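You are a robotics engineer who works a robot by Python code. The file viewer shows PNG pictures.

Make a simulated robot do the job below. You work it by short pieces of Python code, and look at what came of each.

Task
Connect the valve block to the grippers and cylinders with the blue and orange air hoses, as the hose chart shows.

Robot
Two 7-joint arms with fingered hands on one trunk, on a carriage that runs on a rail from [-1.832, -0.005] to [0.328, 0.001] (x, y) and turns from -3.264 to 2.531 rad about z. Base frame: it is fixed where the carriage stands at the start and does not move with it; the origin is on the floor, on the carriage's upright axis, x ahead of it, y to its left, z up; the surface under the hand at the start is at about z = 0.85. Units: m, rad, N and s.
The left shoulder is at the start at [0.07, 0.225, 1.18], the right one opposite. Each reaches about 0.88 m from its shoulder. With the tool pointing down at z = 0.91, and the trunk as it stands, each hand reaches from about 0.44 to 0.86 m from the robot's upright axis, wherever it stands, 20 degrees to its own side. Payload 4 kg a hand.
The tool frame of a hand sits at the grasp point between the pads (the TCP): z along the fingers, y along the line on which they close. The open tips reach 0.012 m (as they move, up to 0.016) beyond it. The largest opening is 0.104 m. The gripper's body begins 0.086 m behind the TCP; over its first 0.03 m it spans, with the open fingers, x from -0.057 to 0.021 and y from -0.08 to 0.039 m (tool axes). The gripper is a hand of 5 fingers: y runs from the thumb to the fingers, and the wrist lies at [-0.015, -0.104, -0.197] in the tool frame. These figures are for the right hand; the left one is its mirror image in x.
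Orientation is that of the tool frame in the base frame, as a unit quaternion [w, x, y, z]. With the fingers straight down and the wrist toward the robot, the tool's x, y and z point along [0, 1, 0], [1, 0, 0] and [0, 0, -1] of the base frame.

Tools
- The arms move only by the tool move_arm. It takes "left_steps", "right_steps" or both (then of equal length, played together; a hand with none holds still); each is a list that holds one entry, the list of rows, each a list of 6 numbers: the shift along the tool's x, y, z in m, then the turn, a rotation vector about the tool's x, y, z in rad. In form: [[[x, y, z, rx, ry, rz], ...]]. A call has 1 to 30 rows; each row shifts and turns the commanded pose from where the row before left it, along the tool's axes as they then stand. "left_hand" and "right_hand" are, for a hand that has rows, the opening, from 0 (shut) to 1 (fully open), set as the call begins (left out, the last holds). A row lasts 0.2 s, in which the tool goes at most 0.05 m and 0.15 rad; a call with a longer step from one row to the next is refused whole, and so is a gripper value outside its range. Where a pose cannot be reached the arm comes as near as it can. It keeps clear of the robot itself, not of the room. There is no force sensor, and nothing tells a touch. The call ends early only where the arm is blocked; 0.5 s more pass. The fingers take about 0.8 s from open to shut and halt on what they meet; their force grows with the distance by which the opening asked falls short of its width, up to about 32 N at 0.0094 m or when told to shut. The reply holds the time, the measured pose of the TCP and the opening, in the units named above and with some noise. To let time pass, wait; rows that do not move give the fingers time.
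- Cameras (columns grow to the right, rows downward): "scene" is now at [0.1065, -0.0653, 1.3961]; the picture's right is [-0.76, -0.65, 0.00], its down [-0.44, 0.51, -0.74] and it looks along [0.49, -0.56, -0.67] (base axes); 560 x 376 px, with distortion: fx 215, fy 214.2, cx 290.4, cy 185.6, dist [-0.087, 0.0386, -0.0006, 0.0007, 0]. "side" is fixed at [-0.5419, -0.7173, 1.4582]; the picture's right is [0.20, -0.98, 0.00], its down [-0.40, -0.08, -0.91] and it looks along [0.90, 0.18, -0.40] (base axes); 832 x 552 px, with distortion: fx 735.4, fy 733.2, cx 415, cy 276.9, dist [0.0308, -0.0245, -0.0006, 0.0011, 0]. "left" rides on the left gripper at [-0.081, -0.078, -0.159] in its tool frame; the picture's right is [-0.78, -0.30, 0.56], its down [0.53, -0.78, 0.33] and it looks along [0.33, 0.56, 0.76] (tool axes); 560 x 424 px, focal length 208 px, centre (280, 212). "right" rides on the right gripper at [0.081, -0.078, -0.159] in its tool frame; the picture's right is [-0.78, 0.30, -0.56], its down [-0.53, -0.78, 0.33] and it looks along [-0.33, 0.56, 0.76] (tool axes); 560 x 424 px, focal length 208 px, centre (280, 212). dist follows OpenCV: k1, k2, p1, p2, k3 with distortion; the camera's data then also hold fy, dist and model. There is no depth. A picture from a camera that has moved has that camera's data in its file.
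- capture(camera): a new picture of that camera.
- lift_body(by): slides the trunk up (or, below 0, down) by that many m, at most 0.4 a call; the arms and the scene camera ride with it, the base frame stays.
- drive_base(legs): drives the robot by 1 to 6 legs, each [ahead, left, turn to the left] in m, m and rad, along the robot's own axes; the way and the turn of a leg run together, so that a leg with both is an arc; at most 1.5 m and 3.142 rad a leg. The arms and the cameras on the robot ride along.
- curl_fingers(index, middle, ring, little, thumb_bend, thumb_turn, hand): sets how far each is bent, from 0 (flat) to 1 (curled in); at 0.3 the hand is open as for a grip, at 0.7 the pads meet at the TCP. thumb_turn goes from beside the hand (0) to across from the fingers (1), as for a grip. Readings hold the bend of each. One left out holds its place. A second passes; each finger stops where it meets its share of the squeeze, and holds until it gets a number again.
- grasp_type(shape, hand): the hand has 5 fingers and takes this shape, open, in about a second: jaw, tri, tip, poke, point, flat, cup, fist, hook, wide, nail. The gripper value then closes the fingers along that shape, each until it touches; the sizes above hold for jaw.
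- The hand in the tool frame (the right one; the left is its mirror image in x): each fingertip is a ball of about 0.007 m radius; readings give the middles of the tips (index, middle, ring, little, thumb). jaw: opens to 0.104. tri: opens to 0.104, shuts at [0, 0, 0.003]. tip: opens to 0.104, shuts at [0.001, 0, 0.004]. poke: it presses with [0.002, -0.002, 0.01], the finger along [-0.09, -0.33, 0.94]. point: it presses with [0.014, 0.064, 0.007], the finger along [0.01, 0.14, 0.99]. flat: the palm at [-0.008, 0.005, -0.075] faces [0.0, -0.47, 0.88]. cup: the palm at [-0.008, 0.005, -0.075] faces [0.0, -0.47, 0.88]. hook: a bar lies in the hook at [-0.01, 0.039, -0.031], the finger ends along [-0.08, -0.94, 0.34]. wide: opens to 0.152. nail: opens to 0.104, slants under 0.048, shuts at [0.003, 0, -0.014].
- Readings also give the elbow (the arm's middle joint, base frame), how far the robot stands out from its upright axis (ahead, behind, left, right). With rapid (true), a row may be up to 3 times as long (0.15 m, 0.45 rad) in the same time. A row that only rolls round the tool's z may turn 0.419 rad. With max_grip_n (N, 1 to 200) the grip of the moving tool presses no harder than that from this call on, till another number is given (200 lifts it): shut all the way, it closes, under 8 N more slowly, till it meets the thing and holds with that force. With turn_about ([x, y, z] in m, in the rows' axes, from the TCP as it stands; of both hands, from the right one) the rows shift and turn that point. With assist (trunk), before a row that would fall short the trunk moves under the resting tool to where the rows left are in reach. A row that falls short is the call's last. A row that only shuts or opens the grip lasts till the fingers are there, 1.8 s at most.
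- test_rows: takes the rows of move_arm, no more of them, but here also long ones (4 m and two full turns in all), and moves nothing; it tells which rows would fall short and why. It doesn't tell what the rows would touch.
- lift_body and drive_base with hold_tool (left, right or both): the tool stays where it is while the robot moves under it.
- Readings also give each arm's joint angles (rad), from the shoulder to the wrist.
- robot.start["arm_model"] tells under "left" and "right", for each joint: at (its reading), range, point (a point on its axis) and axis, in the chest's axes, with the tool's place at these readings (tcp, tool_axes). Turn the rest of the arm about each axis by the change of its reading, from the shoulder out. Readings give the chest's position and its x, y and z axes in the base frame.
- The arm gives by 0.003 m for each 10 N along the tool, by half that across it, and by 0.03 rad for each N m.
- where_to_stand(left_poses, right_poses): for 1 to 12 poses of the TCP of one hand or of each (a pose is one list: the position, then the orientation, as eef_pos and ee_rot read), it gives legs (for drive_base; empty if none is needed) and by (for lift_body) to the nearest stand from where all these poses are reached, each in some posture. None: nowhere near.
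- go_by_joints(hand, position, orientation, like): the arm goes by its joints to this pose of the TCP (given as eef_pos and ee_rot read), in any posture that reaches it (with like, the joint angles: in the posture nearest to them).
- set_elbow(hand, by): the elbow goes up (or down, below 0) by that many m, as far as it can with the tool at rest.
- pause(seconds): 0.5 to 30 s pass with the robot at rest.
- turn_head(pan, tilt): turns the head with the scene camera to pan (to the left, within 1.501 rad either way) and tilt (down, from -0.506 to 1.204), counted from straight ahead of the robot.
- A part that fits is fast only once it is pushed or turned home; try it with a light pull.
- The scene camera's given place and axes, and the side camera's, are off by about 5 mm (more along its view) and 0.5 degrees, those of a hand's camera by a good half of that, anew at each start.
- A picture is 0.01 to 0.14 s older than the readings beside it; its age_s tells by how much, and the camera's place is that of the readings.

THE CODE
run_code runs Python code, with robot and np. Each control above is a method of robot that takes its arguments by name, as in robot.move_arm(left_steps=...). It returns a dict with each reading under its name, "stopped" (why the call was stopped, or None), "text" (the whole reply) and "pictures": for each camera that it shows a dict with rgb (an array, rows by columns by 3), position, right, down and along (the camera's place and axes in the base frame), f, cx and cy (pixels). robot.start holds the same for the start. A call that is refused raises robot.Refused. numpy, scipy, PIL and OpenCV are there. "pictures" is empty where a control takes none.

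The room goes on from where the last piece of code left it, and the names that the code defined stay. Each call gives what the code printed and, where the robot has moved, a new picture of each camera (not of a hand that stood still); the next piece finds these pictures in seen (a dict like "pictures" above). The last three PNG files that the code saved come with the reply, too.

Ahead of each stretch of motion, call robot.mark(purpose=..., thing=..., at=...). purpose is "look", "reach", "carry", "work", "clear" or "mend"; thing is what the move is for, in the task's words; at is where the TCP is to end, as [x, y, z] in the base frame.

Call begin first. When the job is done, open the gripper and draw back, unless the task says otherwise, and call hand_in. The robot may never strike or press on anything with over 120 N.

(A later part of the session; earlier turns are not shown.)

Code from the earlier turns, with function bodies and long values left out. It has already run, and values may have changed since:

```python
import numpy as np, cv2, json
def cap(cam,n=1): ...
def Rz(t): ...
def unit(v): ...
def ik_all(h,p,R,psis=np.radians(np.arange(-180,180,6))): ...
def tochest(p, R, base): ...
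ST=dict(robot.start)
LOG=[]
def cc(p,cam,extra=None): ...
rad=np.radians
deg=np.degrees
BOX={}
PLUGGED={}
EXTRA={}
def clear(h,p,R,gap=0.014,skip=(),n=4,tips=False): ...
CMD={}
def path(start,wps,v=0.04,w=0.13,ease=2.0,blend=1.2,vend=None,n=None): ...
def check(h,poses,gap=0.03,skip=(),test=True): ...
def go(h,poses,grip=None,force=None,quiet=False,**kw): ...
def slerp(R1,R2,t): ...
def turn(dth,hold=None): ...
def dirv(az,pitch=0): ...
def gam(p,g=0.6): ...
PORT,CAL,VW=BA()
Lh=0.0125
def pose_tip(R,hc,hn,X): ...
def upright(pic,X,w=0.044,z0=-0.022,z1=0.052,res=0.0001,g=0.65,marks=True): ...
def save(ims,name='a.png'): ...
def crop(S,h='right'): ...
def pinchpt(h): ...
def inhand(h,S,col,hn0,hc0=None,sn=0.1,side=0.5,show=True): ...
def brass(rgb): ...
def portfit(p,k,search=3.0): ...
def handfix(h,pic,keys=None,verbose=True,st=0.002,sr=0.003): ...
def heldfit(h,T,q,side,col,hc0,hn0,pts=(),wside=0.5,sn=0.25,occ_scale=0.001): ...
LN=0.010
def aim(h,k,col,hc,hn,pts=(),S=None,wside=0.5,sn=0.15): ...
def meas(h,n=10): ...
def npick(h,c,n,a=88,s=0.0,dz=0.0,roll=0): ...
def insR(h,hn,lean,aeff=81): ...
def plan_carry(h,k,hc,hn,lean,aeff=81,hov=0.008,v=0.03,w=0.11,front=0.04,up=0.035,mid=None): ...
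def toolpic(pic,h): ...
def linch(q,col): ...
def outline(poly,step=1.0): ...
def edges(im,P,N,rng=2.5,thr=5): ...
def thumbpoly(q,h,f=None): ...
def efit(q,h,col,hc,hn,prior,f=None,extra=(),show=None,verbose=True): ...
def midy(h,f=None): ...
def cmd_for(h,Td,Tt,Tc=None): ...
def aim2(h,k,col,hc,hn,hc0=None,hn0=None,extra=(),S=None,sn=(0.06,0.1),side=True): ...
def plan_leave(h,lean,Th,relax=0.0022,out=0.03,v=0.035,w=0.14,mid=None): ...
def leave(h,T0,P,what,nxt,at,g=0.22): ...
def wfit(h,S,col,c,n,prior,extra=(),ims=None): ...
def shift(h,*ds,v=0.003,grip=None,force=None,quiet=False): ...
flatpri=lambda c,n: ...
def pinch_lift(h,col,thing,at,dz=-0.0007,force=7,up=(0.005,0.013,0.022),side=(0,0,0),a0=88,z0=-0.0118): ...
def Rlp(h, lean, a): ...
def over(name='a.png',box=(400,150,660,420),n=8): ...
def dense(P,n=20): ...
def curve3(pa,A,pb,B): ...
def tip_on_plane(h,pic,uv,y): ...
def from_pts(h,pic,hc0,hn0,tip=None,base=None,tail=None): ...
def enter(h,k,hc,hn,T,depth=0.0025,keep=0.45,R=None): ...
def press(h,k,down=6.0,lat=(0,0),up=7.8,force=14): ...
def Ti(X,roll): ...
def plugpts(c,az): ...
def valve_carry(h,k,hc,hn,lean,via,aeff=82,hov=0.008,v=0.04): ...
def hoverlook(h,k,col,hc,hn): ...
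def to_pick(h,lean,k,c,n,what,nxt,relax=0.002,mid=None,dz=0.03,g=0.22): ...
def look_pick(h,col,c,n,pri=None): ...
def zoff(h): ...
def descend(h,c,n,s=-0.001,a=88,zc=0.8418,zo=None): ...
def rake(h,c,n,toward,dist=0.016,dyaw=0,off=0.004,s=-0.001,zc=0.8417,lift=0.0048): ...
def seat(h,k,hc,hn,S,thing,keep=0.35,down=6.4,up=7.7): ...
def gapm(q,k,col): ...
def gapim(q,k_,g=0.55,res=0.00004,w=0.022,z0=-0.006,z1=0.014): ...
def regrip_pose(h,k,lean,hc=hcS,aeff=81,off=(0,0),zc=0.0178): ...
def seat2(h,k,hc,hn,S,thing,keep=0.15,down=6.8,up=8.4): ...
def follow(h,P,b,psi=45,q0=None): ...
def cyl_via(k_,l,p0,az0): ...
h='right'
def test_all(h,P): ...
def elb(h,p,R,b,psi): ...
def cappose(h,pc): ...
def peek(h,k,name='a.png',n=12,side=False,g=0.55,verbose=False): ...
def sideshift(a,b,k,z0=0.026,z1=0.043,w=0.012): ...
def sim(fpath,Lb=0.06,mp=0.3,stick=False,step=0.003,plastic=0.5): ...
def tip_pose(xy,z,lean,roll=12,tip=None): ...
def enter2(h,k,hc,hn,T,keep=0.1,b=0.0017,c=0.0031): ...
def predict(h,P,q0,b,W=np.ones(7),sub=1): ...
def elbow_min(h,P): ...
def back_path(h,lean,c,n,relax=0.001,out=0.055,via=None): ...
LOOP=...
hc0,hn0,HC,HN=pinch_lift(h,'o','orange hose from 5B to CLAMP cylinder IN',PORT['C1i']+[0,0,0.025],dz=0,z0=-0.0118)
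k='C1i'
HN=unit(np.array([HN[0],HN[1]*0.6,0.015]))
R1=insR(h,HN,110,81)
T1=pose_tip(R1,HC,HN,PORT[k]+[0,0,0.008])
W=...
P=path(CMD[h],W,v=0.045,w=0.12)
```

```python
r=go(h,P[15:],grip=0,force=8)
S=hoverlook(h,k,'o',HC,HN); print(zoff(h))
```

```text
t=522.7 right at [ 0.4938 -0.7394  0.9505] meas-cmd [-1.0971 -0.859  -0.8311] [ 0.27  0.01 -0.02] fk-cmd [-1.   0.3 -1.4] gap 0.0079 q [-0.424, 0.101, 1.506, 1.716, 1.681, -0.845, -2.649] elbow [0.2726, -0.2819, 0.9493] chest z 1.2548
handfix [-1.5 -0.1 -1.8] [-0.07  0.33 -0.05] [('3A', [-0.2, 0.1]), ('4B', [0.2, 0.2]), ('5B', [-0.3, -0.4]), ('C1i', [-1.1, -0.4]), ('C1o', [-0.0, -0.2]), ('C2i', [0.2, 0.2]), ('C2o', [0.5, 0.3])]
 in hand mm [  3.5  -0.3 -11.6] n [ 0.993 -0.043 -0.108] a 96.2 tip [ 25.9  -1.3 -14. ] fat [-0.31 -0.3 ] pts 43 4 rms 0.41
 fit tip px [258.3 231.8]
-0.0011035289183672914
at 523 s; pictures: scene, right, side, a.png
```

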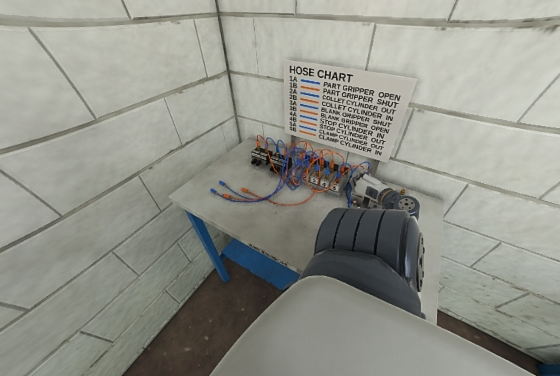

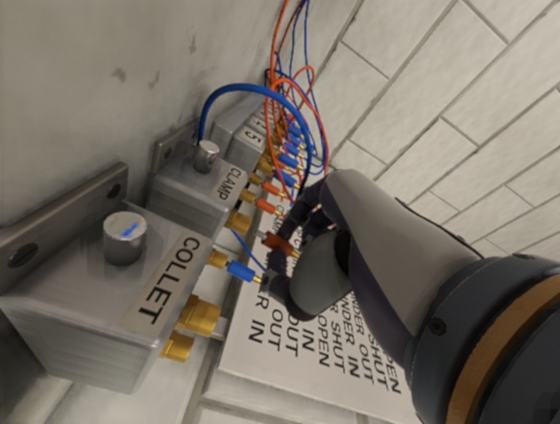

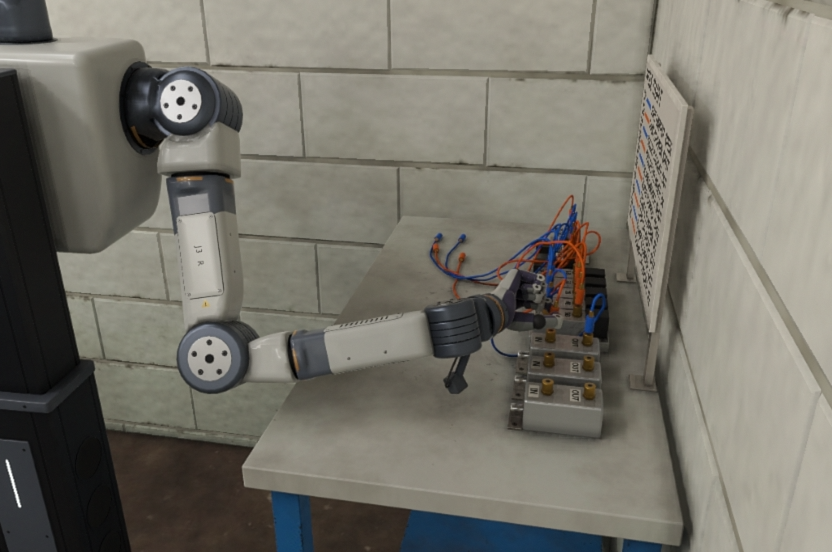

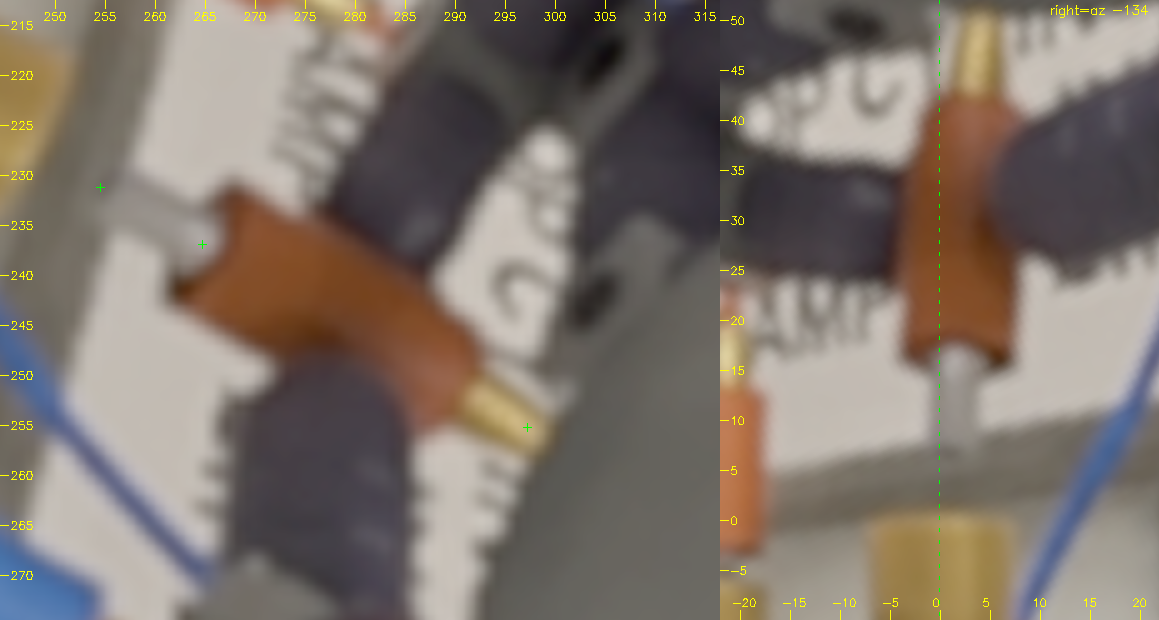

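```python
hc2,hn2=from_pts(h,S[h],HC,HN,(255.0,232.3),(264.8,237.6),(298,255.7))
T=S['T']; n=T[1]@hn2; tip=T[0]+T[1]@(hc2+hn2*(Lh+LN)); print('tip-port',((tip-PORT[k])*1e3).round(1),'n',n.round(3))
# side camera check
sd=cc(cap('side',16),'side',VW['side'])
save([upright(sd,PORT[k],w=0.044,z0=-0.010,z1=0.052),upright(S['q'],PORT[k],w=0.044,z0=-0.010,z1=0.052,g=0.55)])
print(Lh,LN)
```

```text
in hand [  4.8  -0.5 -11. ] [ 0.998 -0.034  0.044] a 87.5 len err mm 0.1
tip-port [-1.2 -1.5  6.9] n [-0.044  0.105 -0.993]
0.0125 0.01
at 523 s; pictures: a.png
```

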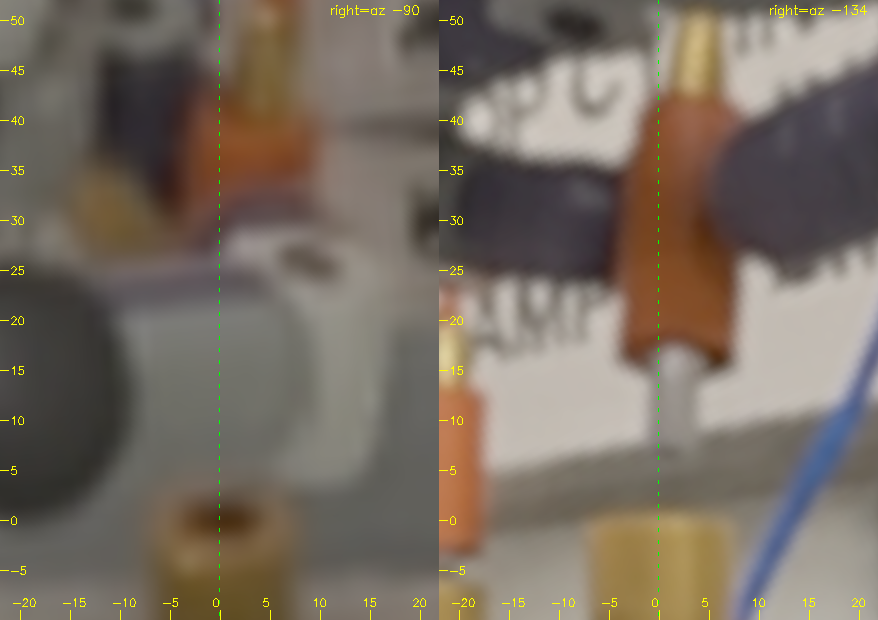

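```python
robot.mark(purpose='work',thing='orange hose plug into CLAMP CYLINDER IN',at=[0.496,-0.737,0.933])
d0=(S['T'][0][2]-CMD[h][0][2])*1e3
shift(h,(1.05,0.85,-4.4),(1.05,0.85,-10.5),v=0.0035)
E=peek(h,k,side=True); print('give',E['d'][2]-d0, 'centre-port',((E['T'][0]+E['T'][1]@hc2-PORT[k])*1e3).round(1)); save([gapim(E['q'],k)],'b.png')
```

```text
t=523.9 right at [ 0.4961 -0.7372  0.9406] meas-cmd [ 0.1529  0.491  -0.2311] [ 0.27  0.01 -0.02] fk-cmd [-0.7 -0.3  0.6] gap 0.0079 q [-0.408, 0.094, 1.503, 1.698, 1.688, -0.848, -2.683] elbow [0.2778, -0.2781, 0.9444] chest z 1.2548
 handfix [-0.4  0.1 -0.5]
give 1.2324573684995288 centre-port [ 1.9 -2.7 19.9]
at 524 s; pictures: scene, right, side, a.png, b.png
```

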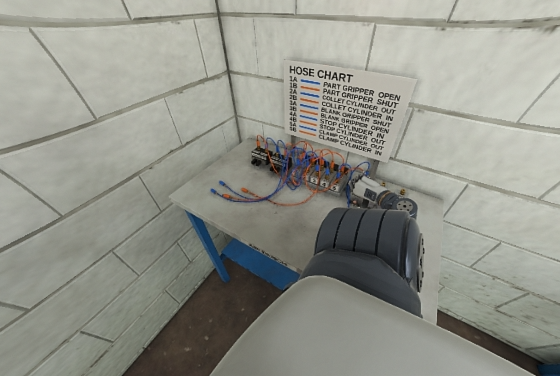

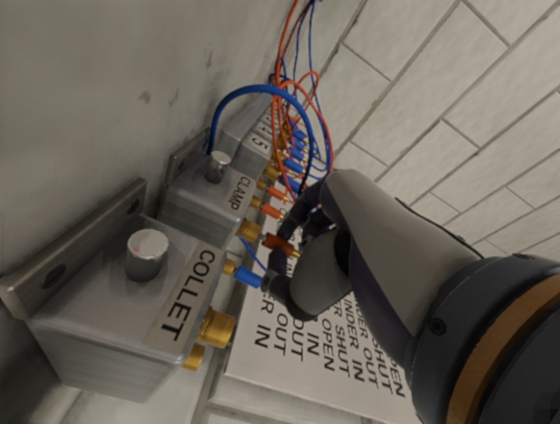

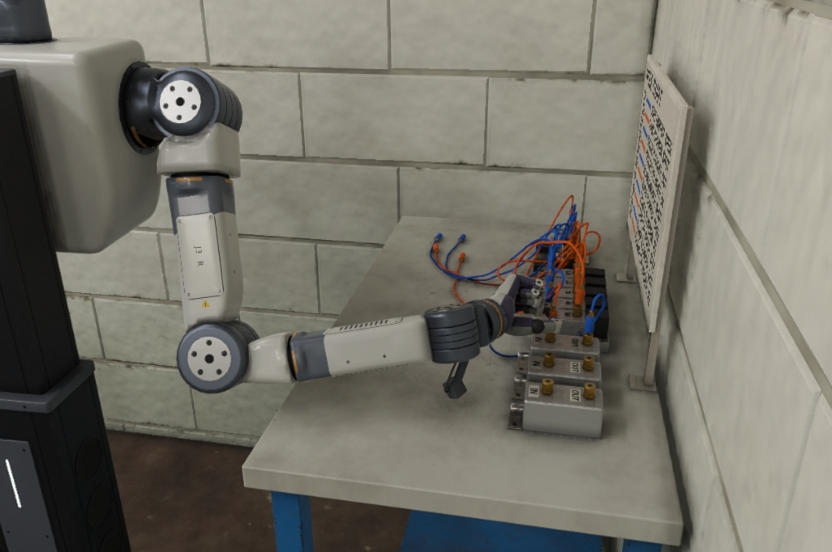

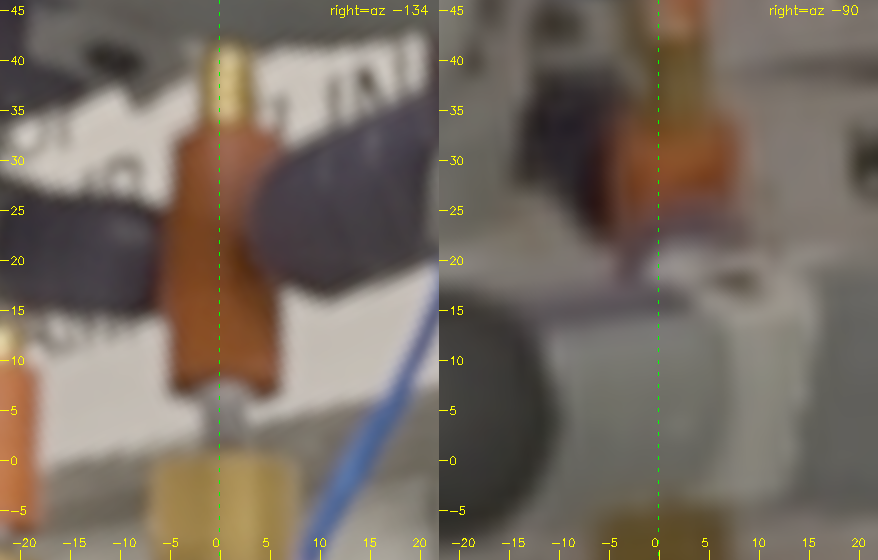

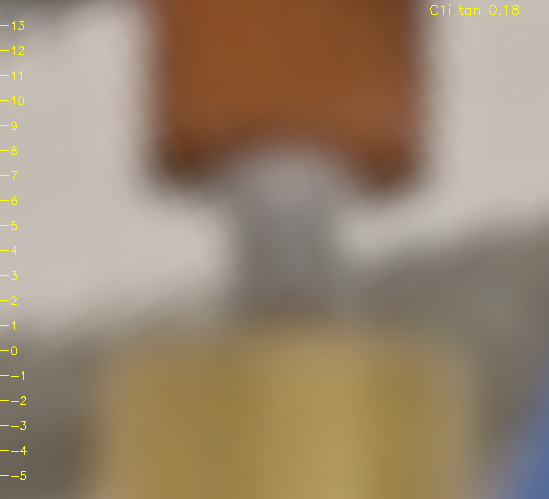

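```python
shift(h,(-1.1,1.6,-0.6),(-1.1,1.6,-8.2),v=0.0025,grip=0,force=14)
A=peek(h,k,side=True); print('give',A['d'][2]-d0, 'centre-port',((A['T'][0]+A['T'][1]@hc2-PORT[k])*1e3).round(1)); save([gapim(A['q'],k)],'b.png')
```

```text
t=525.2 right at [ 0.4964 -0.7342  0.9371] meas-cmd [1.5529 1.891  4.4689] [ 0.08 -0.27  0.18] fk-cmd [0.5 1.7 5.1] gap 0.0065 q [-0.401, 0.087, 1.503, 1.688, 1.698, -0.852, -2.705] elbow [0.2783, -0.2783, 0.9439] chest z 1.2561
 handfix [0.8 1.4 3.8]
give 5.589897791435816 centre-port [ 2.   0.2 16.1]
at 525 s; pictures: scene, right, side, a.png, b.png
```

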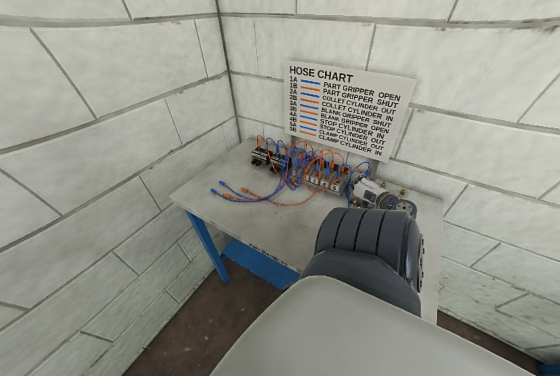

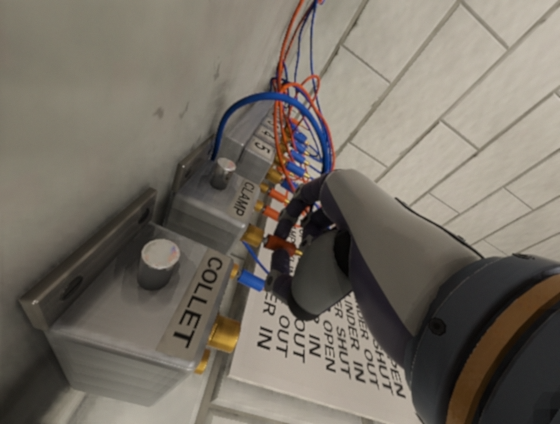

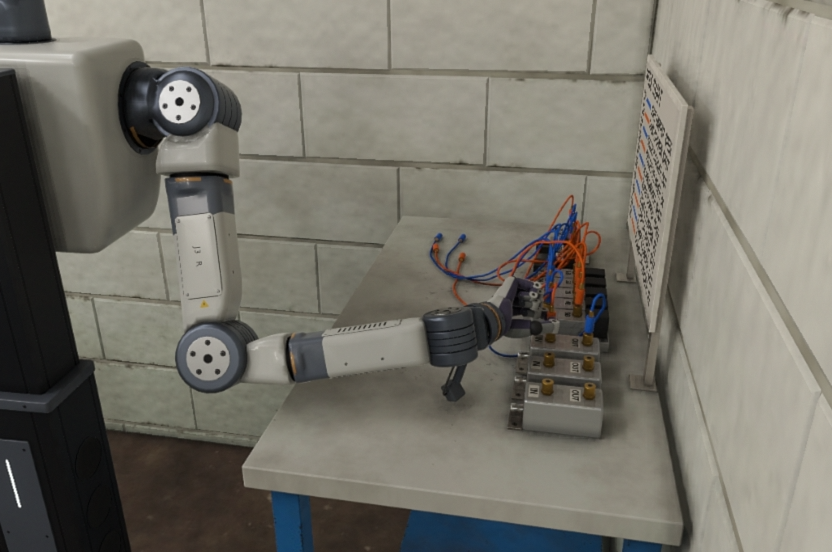

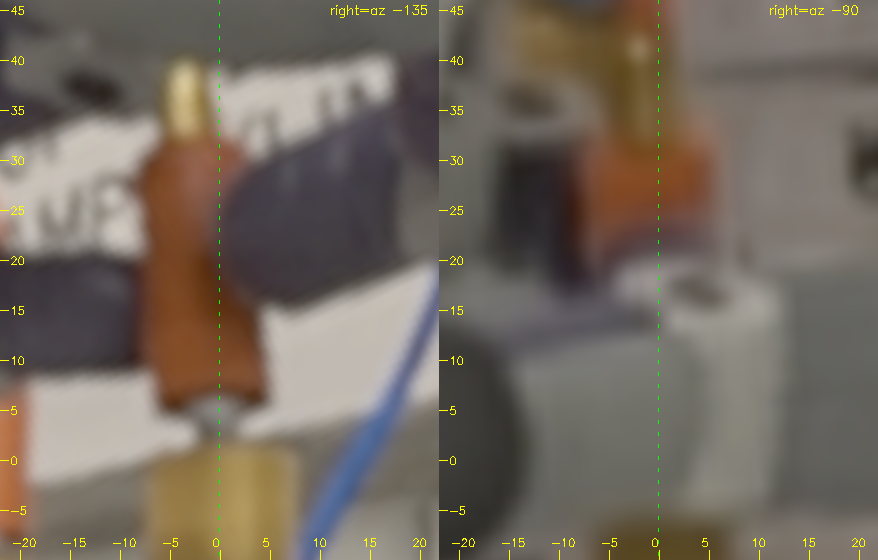

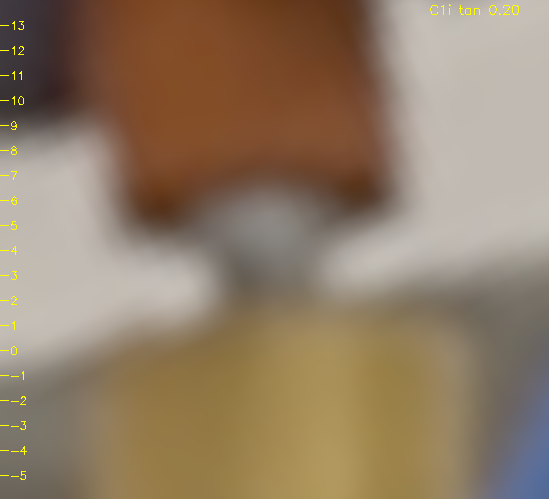

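```python
shift(h,(-0.7,0.1,7.7),v=0.004)
B=peek(h,k,side=True); print('give',B['d'][2]-d0, 'centre-port',((B['T'][0]+B['T'][1]@hc2-PORT[k])*1e3).round(1)); save([gapim(A['q'],k),gapim(B['q'],k)],'b.png')
```

```text
t=526.1 right at [ 0.4953 -0.7365  0.9385] meas-cmd [ 1.1529 -0.509  -1.8311] [ 0.51 -0.07  0.08] fk-cmd [ 0.5  1.6 -2. ] gap 0.0066 q [-0.408, 0.087, 1.503, 1.698, 1.691, -0.852, -2.688] elbow [0.2754, -0.2752, 0.9427] chest z 1.2553
 handfix [ 0.5  0.8 -2.8]
give -1.0899363497736125 centre-port [ 1.1 -0.3 17.1]
at 526 s; pictures: scene, side, a.png, b.png
```

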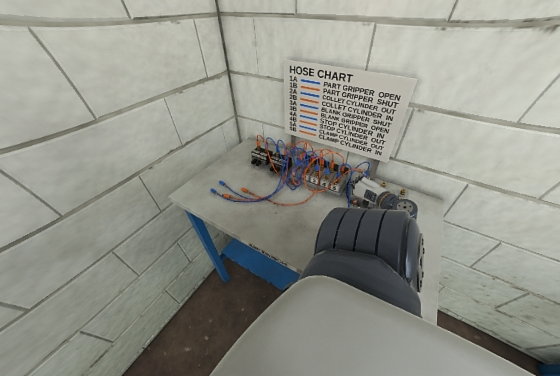

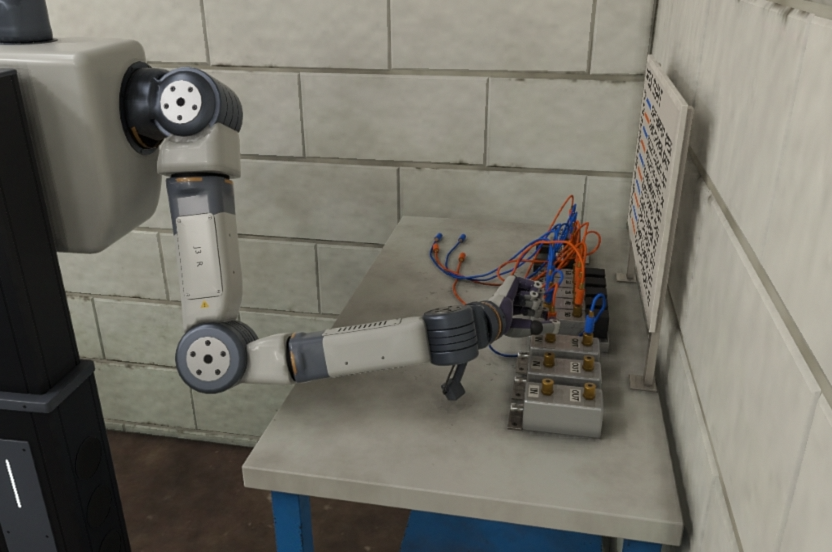

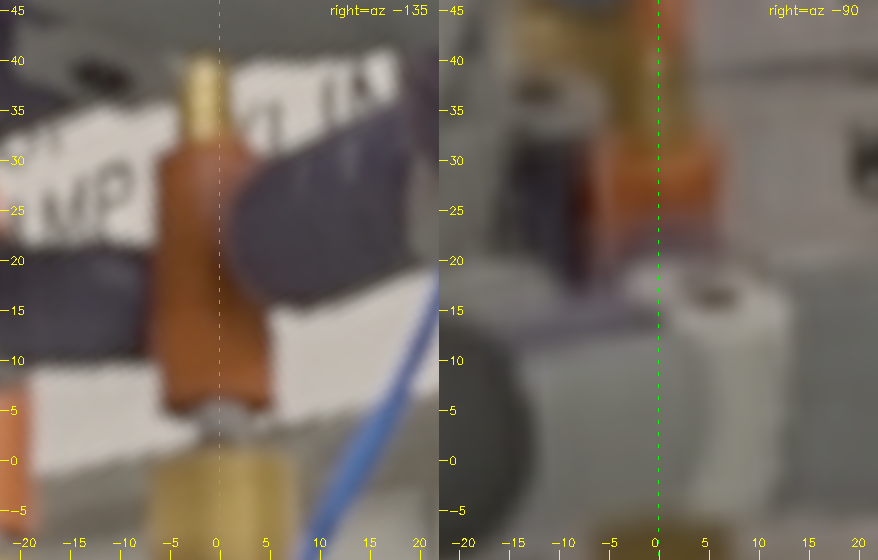

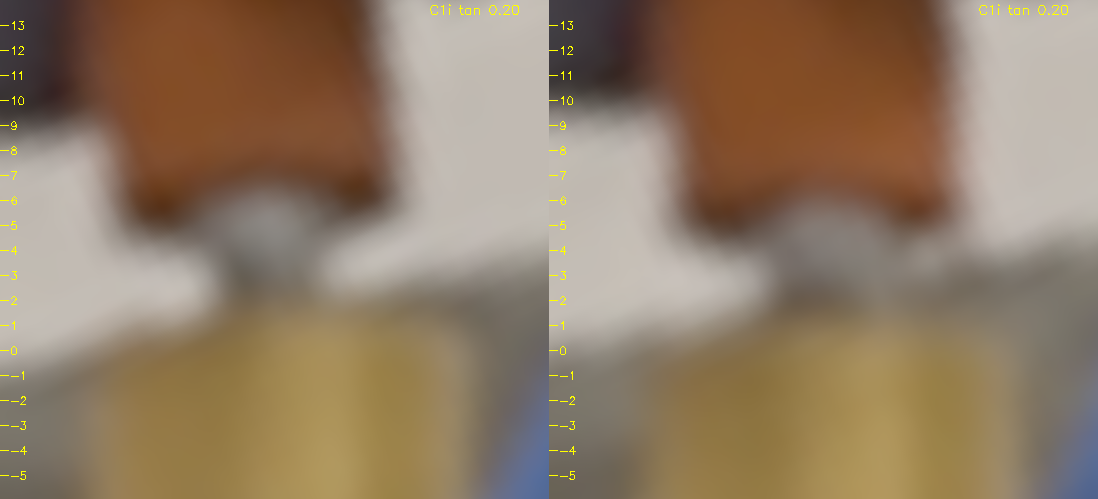

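```python
PLUGGED[k]='o'
print(EXTRA.keys(), BOX)
```

```text
dict_keys([]) {'C1': (np.float64(0.46658205609031195), np.float64(0.5125820560903119), -0.797, -0.696, 0.8487, 0.8977), 'C1rod': (np.float64(0.48458205609031196), np.float64(0.494582056090312), -0.696, -0.676, 0.8657, 0.8767), 'C1foot': (np.float64(0.46658205609031195), np.float64(0.5125820560903119), -0.696, -0.673, 0.8487, 0.8527), 'C2': (np.float64(0.39156177429619676), np.float64(0.4375617742961968), -0.797, -0.696, 0.8487, 0.8977), 'C2rod': (np.float64(0.4095617742961968), np.float64(0.4195617742961968), -0.696, -0.676, 0.8657, 0.8767), 'C2foot': (np.float64(0.39156177429619676), np.float64(0.4375617742961968), -0.696, -0.673, 0.8487, 0.8527), 'C3': (np.float64(0.31637713505358855), np.float64(0.3623771350535886), -0.797, -0.696, 0.8487, 0.8977), 'C3rod': (np.float64(0.33437713505358857), np.float64(0.3443771350535886), -0.696, -0.676, 0.8657, 0.8767), 'C3foot': (np.float64(0.31637713505358855), np.float64(0.3623771350535886), -0.696, -0.673, 0.8487, 0.8527), 'V': (0.56, 0.78, -0.781, -0.695, 0.8487, 0.8997), 'Vs': (0.563, 0.777, -0.817, -0.781, 0.8487, 0.9077000000000001), 'Vb': (0.553, 0.787, -0.82, -0.694, 0.8487, 0.8597), 'G1': (np.float64(0.9269202913703956), np.float64(1.0129202913703956), -0.77, -0.719, 0.8487, 0.8977), 'G1jaw': (np.float64(0.9492500020952803), np.float64(0.9892500020952804), -0.719, -0.684, 0.8557, 0.8747), 'G2': (np.float64(0.8219649952313081), np.float64(0.9079649952313081), -0.77, -0.719, 0.8487, 0.8977), 'G2jaw': (np.float64(0.8445681199570876), np.float64(0.8845681199570876), -0.719, -0.684, 0.8557, 0.8747), 'chart': (0.41, 0.91, -0.87, -0.85, 0.97, 1.3), 'wallY': (0, 1.3, -1.0, -0.89, 0, 2), 'wallX': (1.19, 1.3, -1, 0.5, 0, 2), 'table': (0.165, 1.19, -0.89, -0.347, 0.7977,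 0.8485)}
at 526 s; pictures: none, as the robot has not moved
```

```python
def nv(az): return np.array([np.cos(rad(az)),np.sin(rad(az)),0])
REM={'b3':((1.02,-0.5135,0.8545),-12,'C2o'),'o3':((0.948,-0.465,0.8545),8,'C2i'),'o2':((0.908,-0.529,0.8545),-5,'C3o'),'b2':((1.017,-0.4585,0.8545),-10,'C3i')}
def edge_d(q,b):
    pass
for yaw in (0.045,0.2,0.3,0.4,0.5):
  for cz in (1.2545,1.225,1.1845):
    b=[0.328,0.001,yaw,cz]; s=f'yaw {yaw} cz {cz}: '
    for nm,(c,az,kk) in REM.items():
        T=npick(h,np.array(c),nv(az),88,dz=0.002); T=(np.r_[T[0][:2],0.8414],T[1])
        so=[x for x in ik_all(h,*tochest(*T,b),psis=rad(np.arange(0,130,3.))) if x[0][3]>0.0]
        s+=f" {nm} "+('none' if not so else f"q4 {so[0][0][3]:.2f} n{len(so)}")
    for kk,lean in (('C2o',100),('C3o',95),('C3i',95)):
        R1=insR(h,HN,lean,81); T=pose_tip(R1,hc2,hn2,PORT[kk]-[0,0,0.010])
        so=[x for x in ik_all(h,*tochest(*T,b),psis=rad(np.arange(0,130,3.))) if x[0][3]>0.2 and x[0][5]<0]
        if so:
            es=[Rz(b[2])@x[1]+[b[0],b[1],b[3]] for x in so]; i=np.argmax([e[2] for e in es]); j=np.argmin([e[2] for e in es])
            s+=f" | {kk} psi {deg(so[j][2]):.0f}..{deg(so[i][2]):.0f} ez {es[j][2]:.2f}..{es[i][2]:.2f}"
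        else: s+=f" | {kk} none"
    print(s)
```

```text
yaw 0.045 cz 1.2545:  b3 none o3 q4 1.21 n75 o2 q4 1.19 n76 b2 q4 0.41 n77 | C2o psi 0..129 ez 0.93..1.22 | C3o psi 0..75 ez 0.93..1.06 | C3i psi 0..75 ez 0.92..1.06
yaw 0.045 cz 1.225:  b3 none o3 q4 1.27 n75 o2 q4 1.25 n76 b2 q4 0.56 n77 | C2o psi 0..129 ez 0.90..1.21 | C3o psi 0..63 ez 0.91..1.01 | C3i psi 0..78 ez 0.89..1.05
yaw 0.045 cz 1.1845:  b3 q4 0.41 n77 o3 q4 1.34 n76 o2 q4 1.32 n77 b2 q4 0.69 n77 | C2o psi 0..129 ez 0.87..1.20 | C3o psi 0..72 ez 0.87..1.01 | C3i psi 0..72 ez 0.86..1.01
yaw 0.2 cz 1.2545:  b3 q4 0.52 n77 o3 q4 1.35 n74 o2 q4 1.32 n76 b2 q4 0.77 n77 | C2o psi 0..75 ez 0.94..1.06 | C3o psi 0..75 ez 0.95..1.07 | C3i psi 0..78 ez 0.93..1.07
yaw 0.2 cz 1.225:  b3 q4 0.64 n77 o3 q4 1.41 n75 o2 q4 1.38 n76 b2 q4 0.85 n77 | C2o psi 0..63 ez 0.91..1.01 | C3o psi 0..78 ez 0.92..1.06 | C3i psi 0..78 ez 0.90..1.05
yaw 0.2 cz 1.1845:  b3 q4 0.76 n77 o3 q4 1.47 n74 o2 q4 1.44 n74 b2 q4 0.94 n77 | C2o psi 0..72 ez 0.87..1.01 | C3o psi 0..69 ez 0.88..1.01 | C3i psi 0..72 ez 0.86..1.01
yaw 0.3 cz 1.2545:  b3 q4 0.69 n76 o3 q4 1.42 n74 o2 q4 1.38 n75 b2 q4 0.90 n76 | C2o psi 0..75 ez 0.95..1.07 | C3o psi 0..75 ez 0.96..1.07 | C3i psi 0..78 ez 0.93..1.07
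yaw 0.3 cz 1.225:  b3 q4 0.79 n77 o3 q4 1.48 n73 o2 q4 1.44 n72 b2 q4 0.97 n77 | C2o psi 0..60 ez 0.92..1.01 | C3o psi 0..78 ez 0.93..1.06 | C3i psi 0..63 ez 0.91..1.01
yaw 0.3 cz 1.1845:  b3 q4 0.88 n77 o3 q4 1.54 n76 o2 q4 1.50 n78 b2 q4 1.05 n77 | C2o psi 0..69 ez 0.88..1.01 | C3o psi 0..69 ez 0.89..1.01 | C3i psi 0..72 ez 0.87..1.01
yaw 0.4 cz 1.2545:  b3 q4 0.80 n76 o3 q4 1.47 n72 o2 q4 1.42 n73 b2 q4 1.00 n76 | C2o psi 0..75 ez 0.96..1.07 | C3o psi 3..75 ez 0.97..1.07 | C3i psi 6..78 ez 0.94..1.07
yaw 0.4 cz 1.225:  b3 q4 0.89 n77 o3 q4 1.53 n73 o2 q4 1.48 n75 b2 q4 1.06 n77 | C2o psi 0..57 ez 0.93..1.00 | C3o psi 3..54 ez 0.94..1.00 | C3i psi 6..60 ez 0.92..1.00
yaw 0.4 cz 1.1845:  b3 q4 0.97 n77 o3 q4 1.59 n75 o2 q4 1.54 n78 b2 q4 1.14 n77 | C2o psi 0..69 ez 0.89..1.01 | C3o psi 3..66 ez 0.90..1.01 | C3i psi 6..69 ez 0.88..1.00
yaw 0.5 cz 1.2545:  b3 q4 0.88 n76 o3 q4 1.51 n74 o2 q4 1.45 n78 b2 q4 1.07 n76 | C2o psi 3..75 ez 0.97..1.07 | C3o psi 12..75 ez 0.99..1.08 | C3i psi 12..78 ez 0.96..1.08
yaw 0.5 cz 1.225:  b3 q4 0.95 n77 o3 q4 1.57 n74 o2 q4 1.50 n93 b2 q4 1.13 n77 | C2o psi 3..54 ez 0.94..1.00 | C3o psi 12..48 ez 0.96..1.00 | C3i psi 15..57 ez 0.93..1.00
yaw 0.5 cz 1.1845:  b3 q4 1.04 n75 o3 q4 1.63 n81 o2 q4 1.57 n110 b2 q4 1.20 n73 | C2o psi 3..66 ez 0.91..1.01 | C3o psi 12..63 ez 0.92..1.00 | C3i psi 15..66 ez 0.90..1.00
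at 526 s; pictures: none, as the robot has not moved
```

```python
print({kk:v for kk,v in ST.items() if kk not in('text','pictures')})
sd=cc(cap('side',6),'side',VW['side']); save([gam(sd,.8)['rgb']])
print([ (l.get('t'), l.get('robot x, y, heading')) for l in LOG[::25]] if isinstance(LOG[0],dict) else type(LOG[0]))
```

```text
{'stopped': None, 't': 526.1, 'left_eef_pos': [0.7538, 0.3183, 1.1398], 'left_ee_rot': [-0.117, 0.88, 0.364, 0.281], 'left_finger_gap': 0.0234, 'left_shape': 'nail', 'left_bend': [0.72, 0.93, 0.95, 0.96, 0.5, 1.0], 'left_fingertips': [[-0.003, 0.0186, -0.0139], [0.0087, -0.004, -0.0474], [0.0246, -0.0066, -0.0545], [0.036, -0.0088, -0.0619], [-0.0021, -0.0192, -0.0152]], 'left_joint angles': [1.766, 1.515, -1.525, 2.508, 1.108, -1.138, 0.073], 'left_elbow': [0.4117, 0.5703, 1.2636], 'right_eef_pos': [0.4953, -0.7365, 0.9385], 'right_ee_rot': [0.537, 0.449, 0.617, -0.36], 'right_finger_gap': 0.0066, 'right_shape': 'nail', 'right_bend': [0.75, 1.0, 1.0, 1.0, 0.5, 1.0], 'right_fingertips': [[0.0068, 0.0098, -0.0135], [-0.0083, -0.0035, -0.0578], [-0.0249, -0.0035, -0.0655], [-0.0365, -0.0047, -0.0701], [0.0017, -0.0119, -0.016]], 'right_joint angles': [-0.408, 0.087, 1.503, 1.698, 1.691, -0.852, -2.688], 'right_elbow': [0.2754, -0.2752, 0.9427], 'trunk travel left (down, up)': [-0.751, 0.189], 'robot x, y, heading': [0.3248, 0.0006, 0.043], 'stands out': [0.473, 2.383, 0.63, 0.747], 'chest position': [0.3273, 0.0016, 1.2553], 'chest axes': [[0.999, 0.0438, -0.0004], [-0.0438, 0.999, -0.0001], [0.0004, 0.0001, 1.0]], 'head pan, tilt': [-1.098, 0.75], 'arm_model': {'left': {'at': [1.45107, -0.09844, -0.75398, 1.34565, 0.50667, -1.98653, 0.84788], 'range': [[-1.15192, 2.96706], [-0.40143, 2.56563], [-2.56563, 2.56563], [0.03491, 2.51327], [-2.86234,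 2.86234], [-2.00713, 2.00713], [-3.00197, 3.00197]], 'point': [[0.07, 0.155, 0.0], [0.07, 0.225, 0.0], [0.1708, 0.215, -0.0121], [0.4063, 0.1779, -0.0258], [0.4501, 0.1088, 0.039], [0.5024, -0.0405, 0.1884], [0.5355, -0.0405, 0.1445]], 'axis': [[0.0, -1.0, 0.0], [0.1194, 0.0, 0.9928], [-0.988, 0.0983, 0.1188], [-0.1529, -0.7254, -0.6711], [-0.2403, 0.686, -0.6868], [-0.5988, -0.6616, -0.4513], [-0.6019, 0.0, 0.7986]], 'slides': [False, False, False, False, False, False, False], 'tcp': [0.6068, -0.0555, -0.0088], 'tool_axes': [[-0.0001, 1.0, 0.0], [1.0, 0.0001, 0.0001], [0.0001, 0.0, -1.0]]}, 'right': {'at': [0.16546, 1.26938, 0.61244, 2.16386, 1.40831, -1.81026, 0.41574], 'range': [[-1.15192, 2.96706], [-0.40143, 2.56563], [-2.56563, 2.56563], [0.03491, 2.51327], [-2.86234, 2.86234], [-2.00713, 2.00713], [-3.00197, 3.00197]], 'point': [[0.07, -0.155, 0.0], [0.07, -0.225, 0.0], [0.075, -0.3224, -0.0299], [0.1009, -0.5531, -0.086], [0.1678, -0.5307, -0.0091], [0.2912, -0.4453, 0.1485], [0.3243, -0.4453, 0.1045]], 'axis': [[0.0, -1.0, 0.0], [-0.9863, 0.0, -0.1647], [0.0489, -0.9549, -0.2928], [-0.6957, -0.2429, 0.6761], [0.567, 0.3922, 0.7243], [0.3227, -0.9148, 0.2428], [0.6018, 0.0004, -0.7986]], 'slides': [False, False, False, False, False, False, False], 'tcp': [0.3956, -0.4303, -0.0488], 'tool_axes': [[-0.0001, 1.0, 0.0004], [1.0, 0.0001, 0.0], [0.0, 0.0004, -1.0]]}}, "right joints allow a turn about the tool's z of": [6.283, -4.014], "left joints allow a turn about the tool's z of": [3.84, 0.0], 'stopped in row 27 (right hand)': 'the arm was blocked; the commanded pose is now the measured one'}
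[(4.2, [0.329, 0.0026, -0.702]), (72.0, [0.3257, -0.0002, -0.198]), (121.4, [0.3259, -0.0027, 0.24]), (158.9, [0.3259, -0.0027, 0.24]), (202.2, [0.3255, -0.0017, -1.438]), (252.6, [0.3255, -0.0017, -1.438]), (301.2, [0.3255, -0.0017, -1.438]), (343.5, [0.3255, -0.0017, -1.438]), (387.1, [0.3255, -0.0017, -1.438]), (430.5, [0.3248, 0.0006, 0.043]), (470.2, [0.3248, 0.0006, 0.043]), (522.7, [0.3248, 0.0006, 0.043])]
at 526 s; pictures: a.png
```

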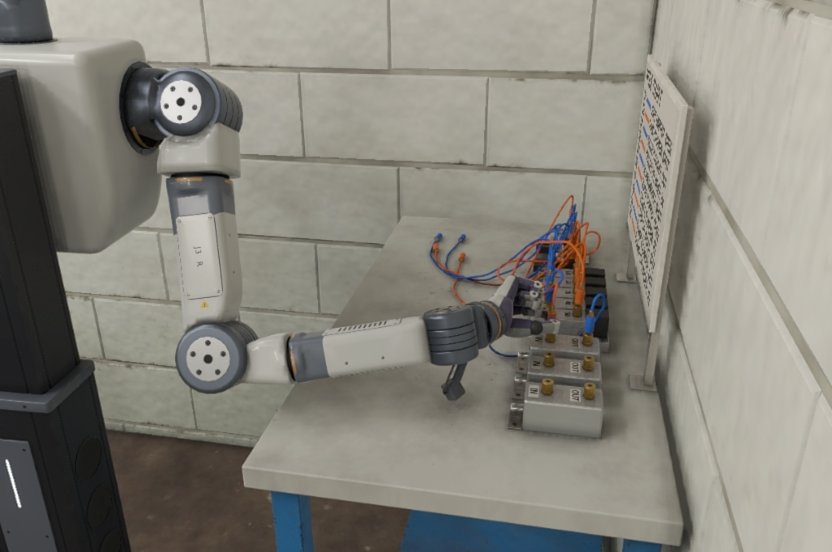

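```python
p,R=CMD[h]; T0=(p-[0,0,0.001],R)
robot.mark(purpose='clear',thing='orange hose plug at CLAMP CYLINDER IN',at=[0.48,-0.68,0.975])
go(h,[T0],quiet=True); go(h,[T0]*2,grip=0.22)
F=peek(h,k,side=True); save([gapim(F['q'],k),gapim(F['q'],'C1o'),gapim(F['q'],'5B'),gapim(F['q'],'5A')],'b.png')
```

```text
t=527.6 right at [ 0.4932 -0.737   0.939 ] meas-cmd [-0.9471 -1.009  -0.3311] [ 0.28 -0.11  0.08] fk-cmd [-1.5  0.8 -1.2] gap 0.0241 q [-0.408, 0.087, 1.506, 1.695, 1.693, -0.853, -2.691] elbow [0.2779, -0.2735, 0.943] chest z 1.2555
 handfix [-1.4 -0.4 -1.5]
at 528 s; pictures: scene, right, side, a.png
```

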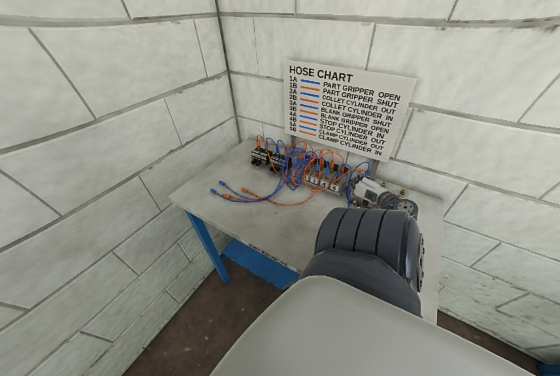

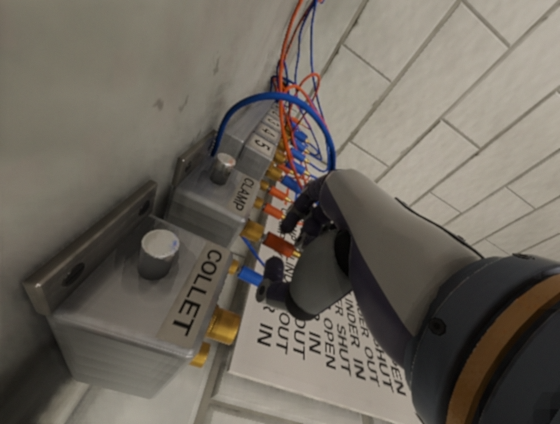

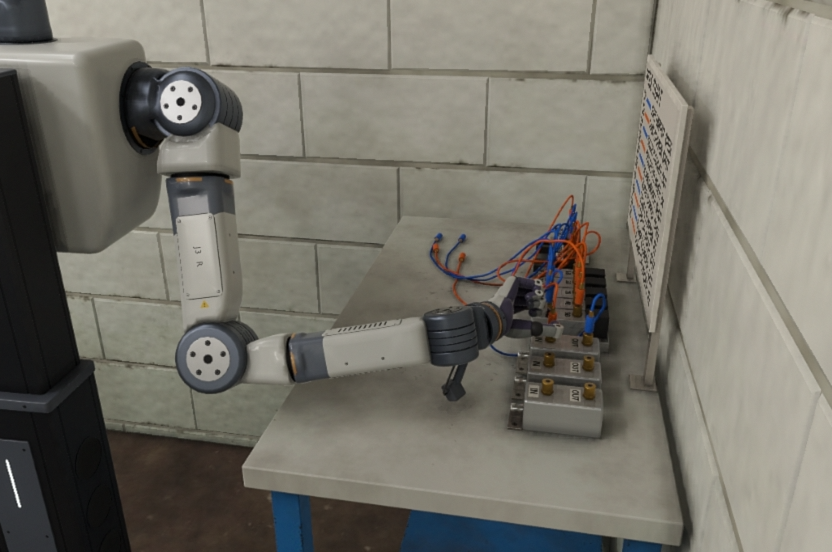

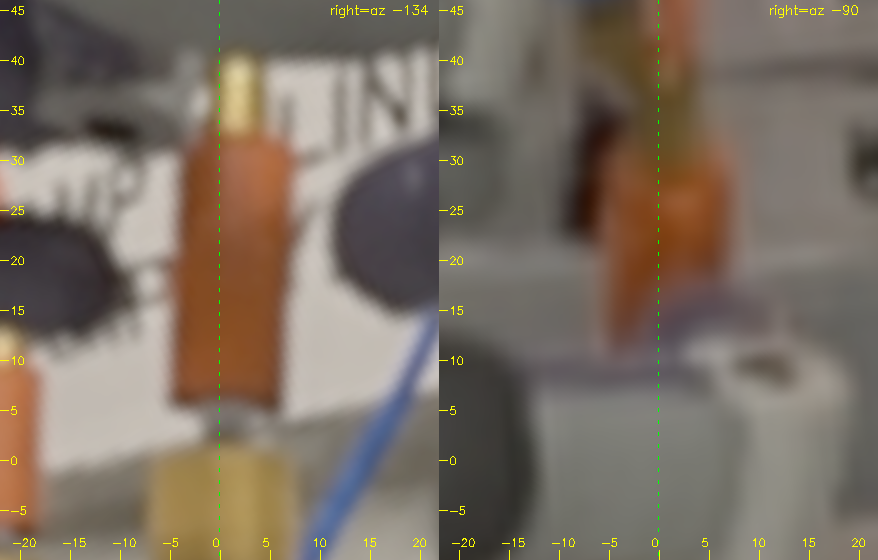

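View /workdir/runs/start0/b.png

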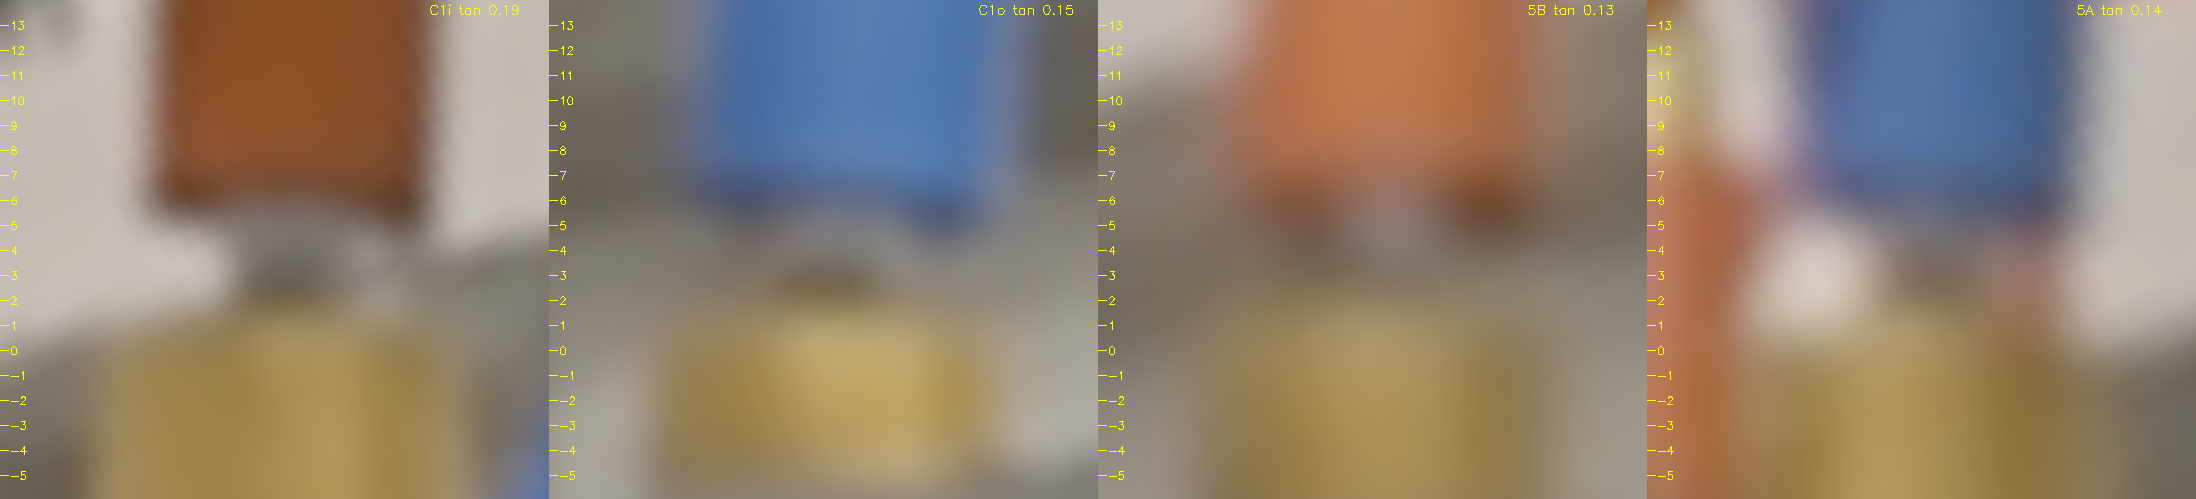

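```python
p0,R=CMD[h]; u=dirv(110)
W=[(p0+0.026*u+[0,0,0.004],R,0.02),(p0+0.06*u+[0,0,0.03],R,0.03),(np.array([0.478,-0.63,1.045]),Rlp(h,97,50))]
P=path(CMD[h],W,v=0.05,w=0.14); check(h,P,0.022,skip=('C1i',)); elbow_min(h,P)
go(h,P)
robot.mark(purpose='reach',thing='far plug of the blue 2A hose',at=[1.02,-0.513,0.872])
turn(0.195)
sd,sc=over(box=(380,100,720,440))
```

```text
9 rows; clearance [((0.0118, 'table', 'cam'), 0), ((0.0157, 'table', 'cam'), 1), ((0.0276, 'table', 'cam'), 2)]
every row is in reach
right fingertips at the last pose, as now bent (base frame): [[0.495, -0.615, 1.051], [0.471, -0.6, 1.082], [0.467, -0.604, 1.099], [0.466, -0.607, 1.112], [0.457, -0.62, 1.052]]
elbow [(np.float64(0.945), 0, [0.28, -0.27], 'none', 0, 'end psi', 37, 'q7', np.float64(-2.69)), (np.float64(0.945), 0, [0.28, -0.27], 'none', 0, 'end psi', 34, 'q7', np.float64(-2.69))]
t=530.1 right at [ 0.4764 -0.6294  1.045 ] meas-cmd [-1.6  0.6  0. ] [ 0.07 -0.04 -0.18] fk-cmd [-0.8  0.1 -1.7] gap 0.0237 q [-0.757, 0.129, 1.553, 2.339, 1.107, -1.141, -1.222] elbow [0.1801, -0.2961, 1.0128] chest z 1.2555
base [0.3278, 0.0027, 0.233] [0.328  0.0003 0.2378 1.2555]
left meas-cmd [-1.6  0.9  1.2] [-0.09  0.05  0.16] fk-cmd [0.6 0.3 0.8]
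right meas-cmd [ 1.2  0.6 -1.3] [ 0.13  0.01 -0.05] fk-cmd [ 0.1  0.5 -2.8]
at 531 s; pictures: scene, right, left, side, a.png
```

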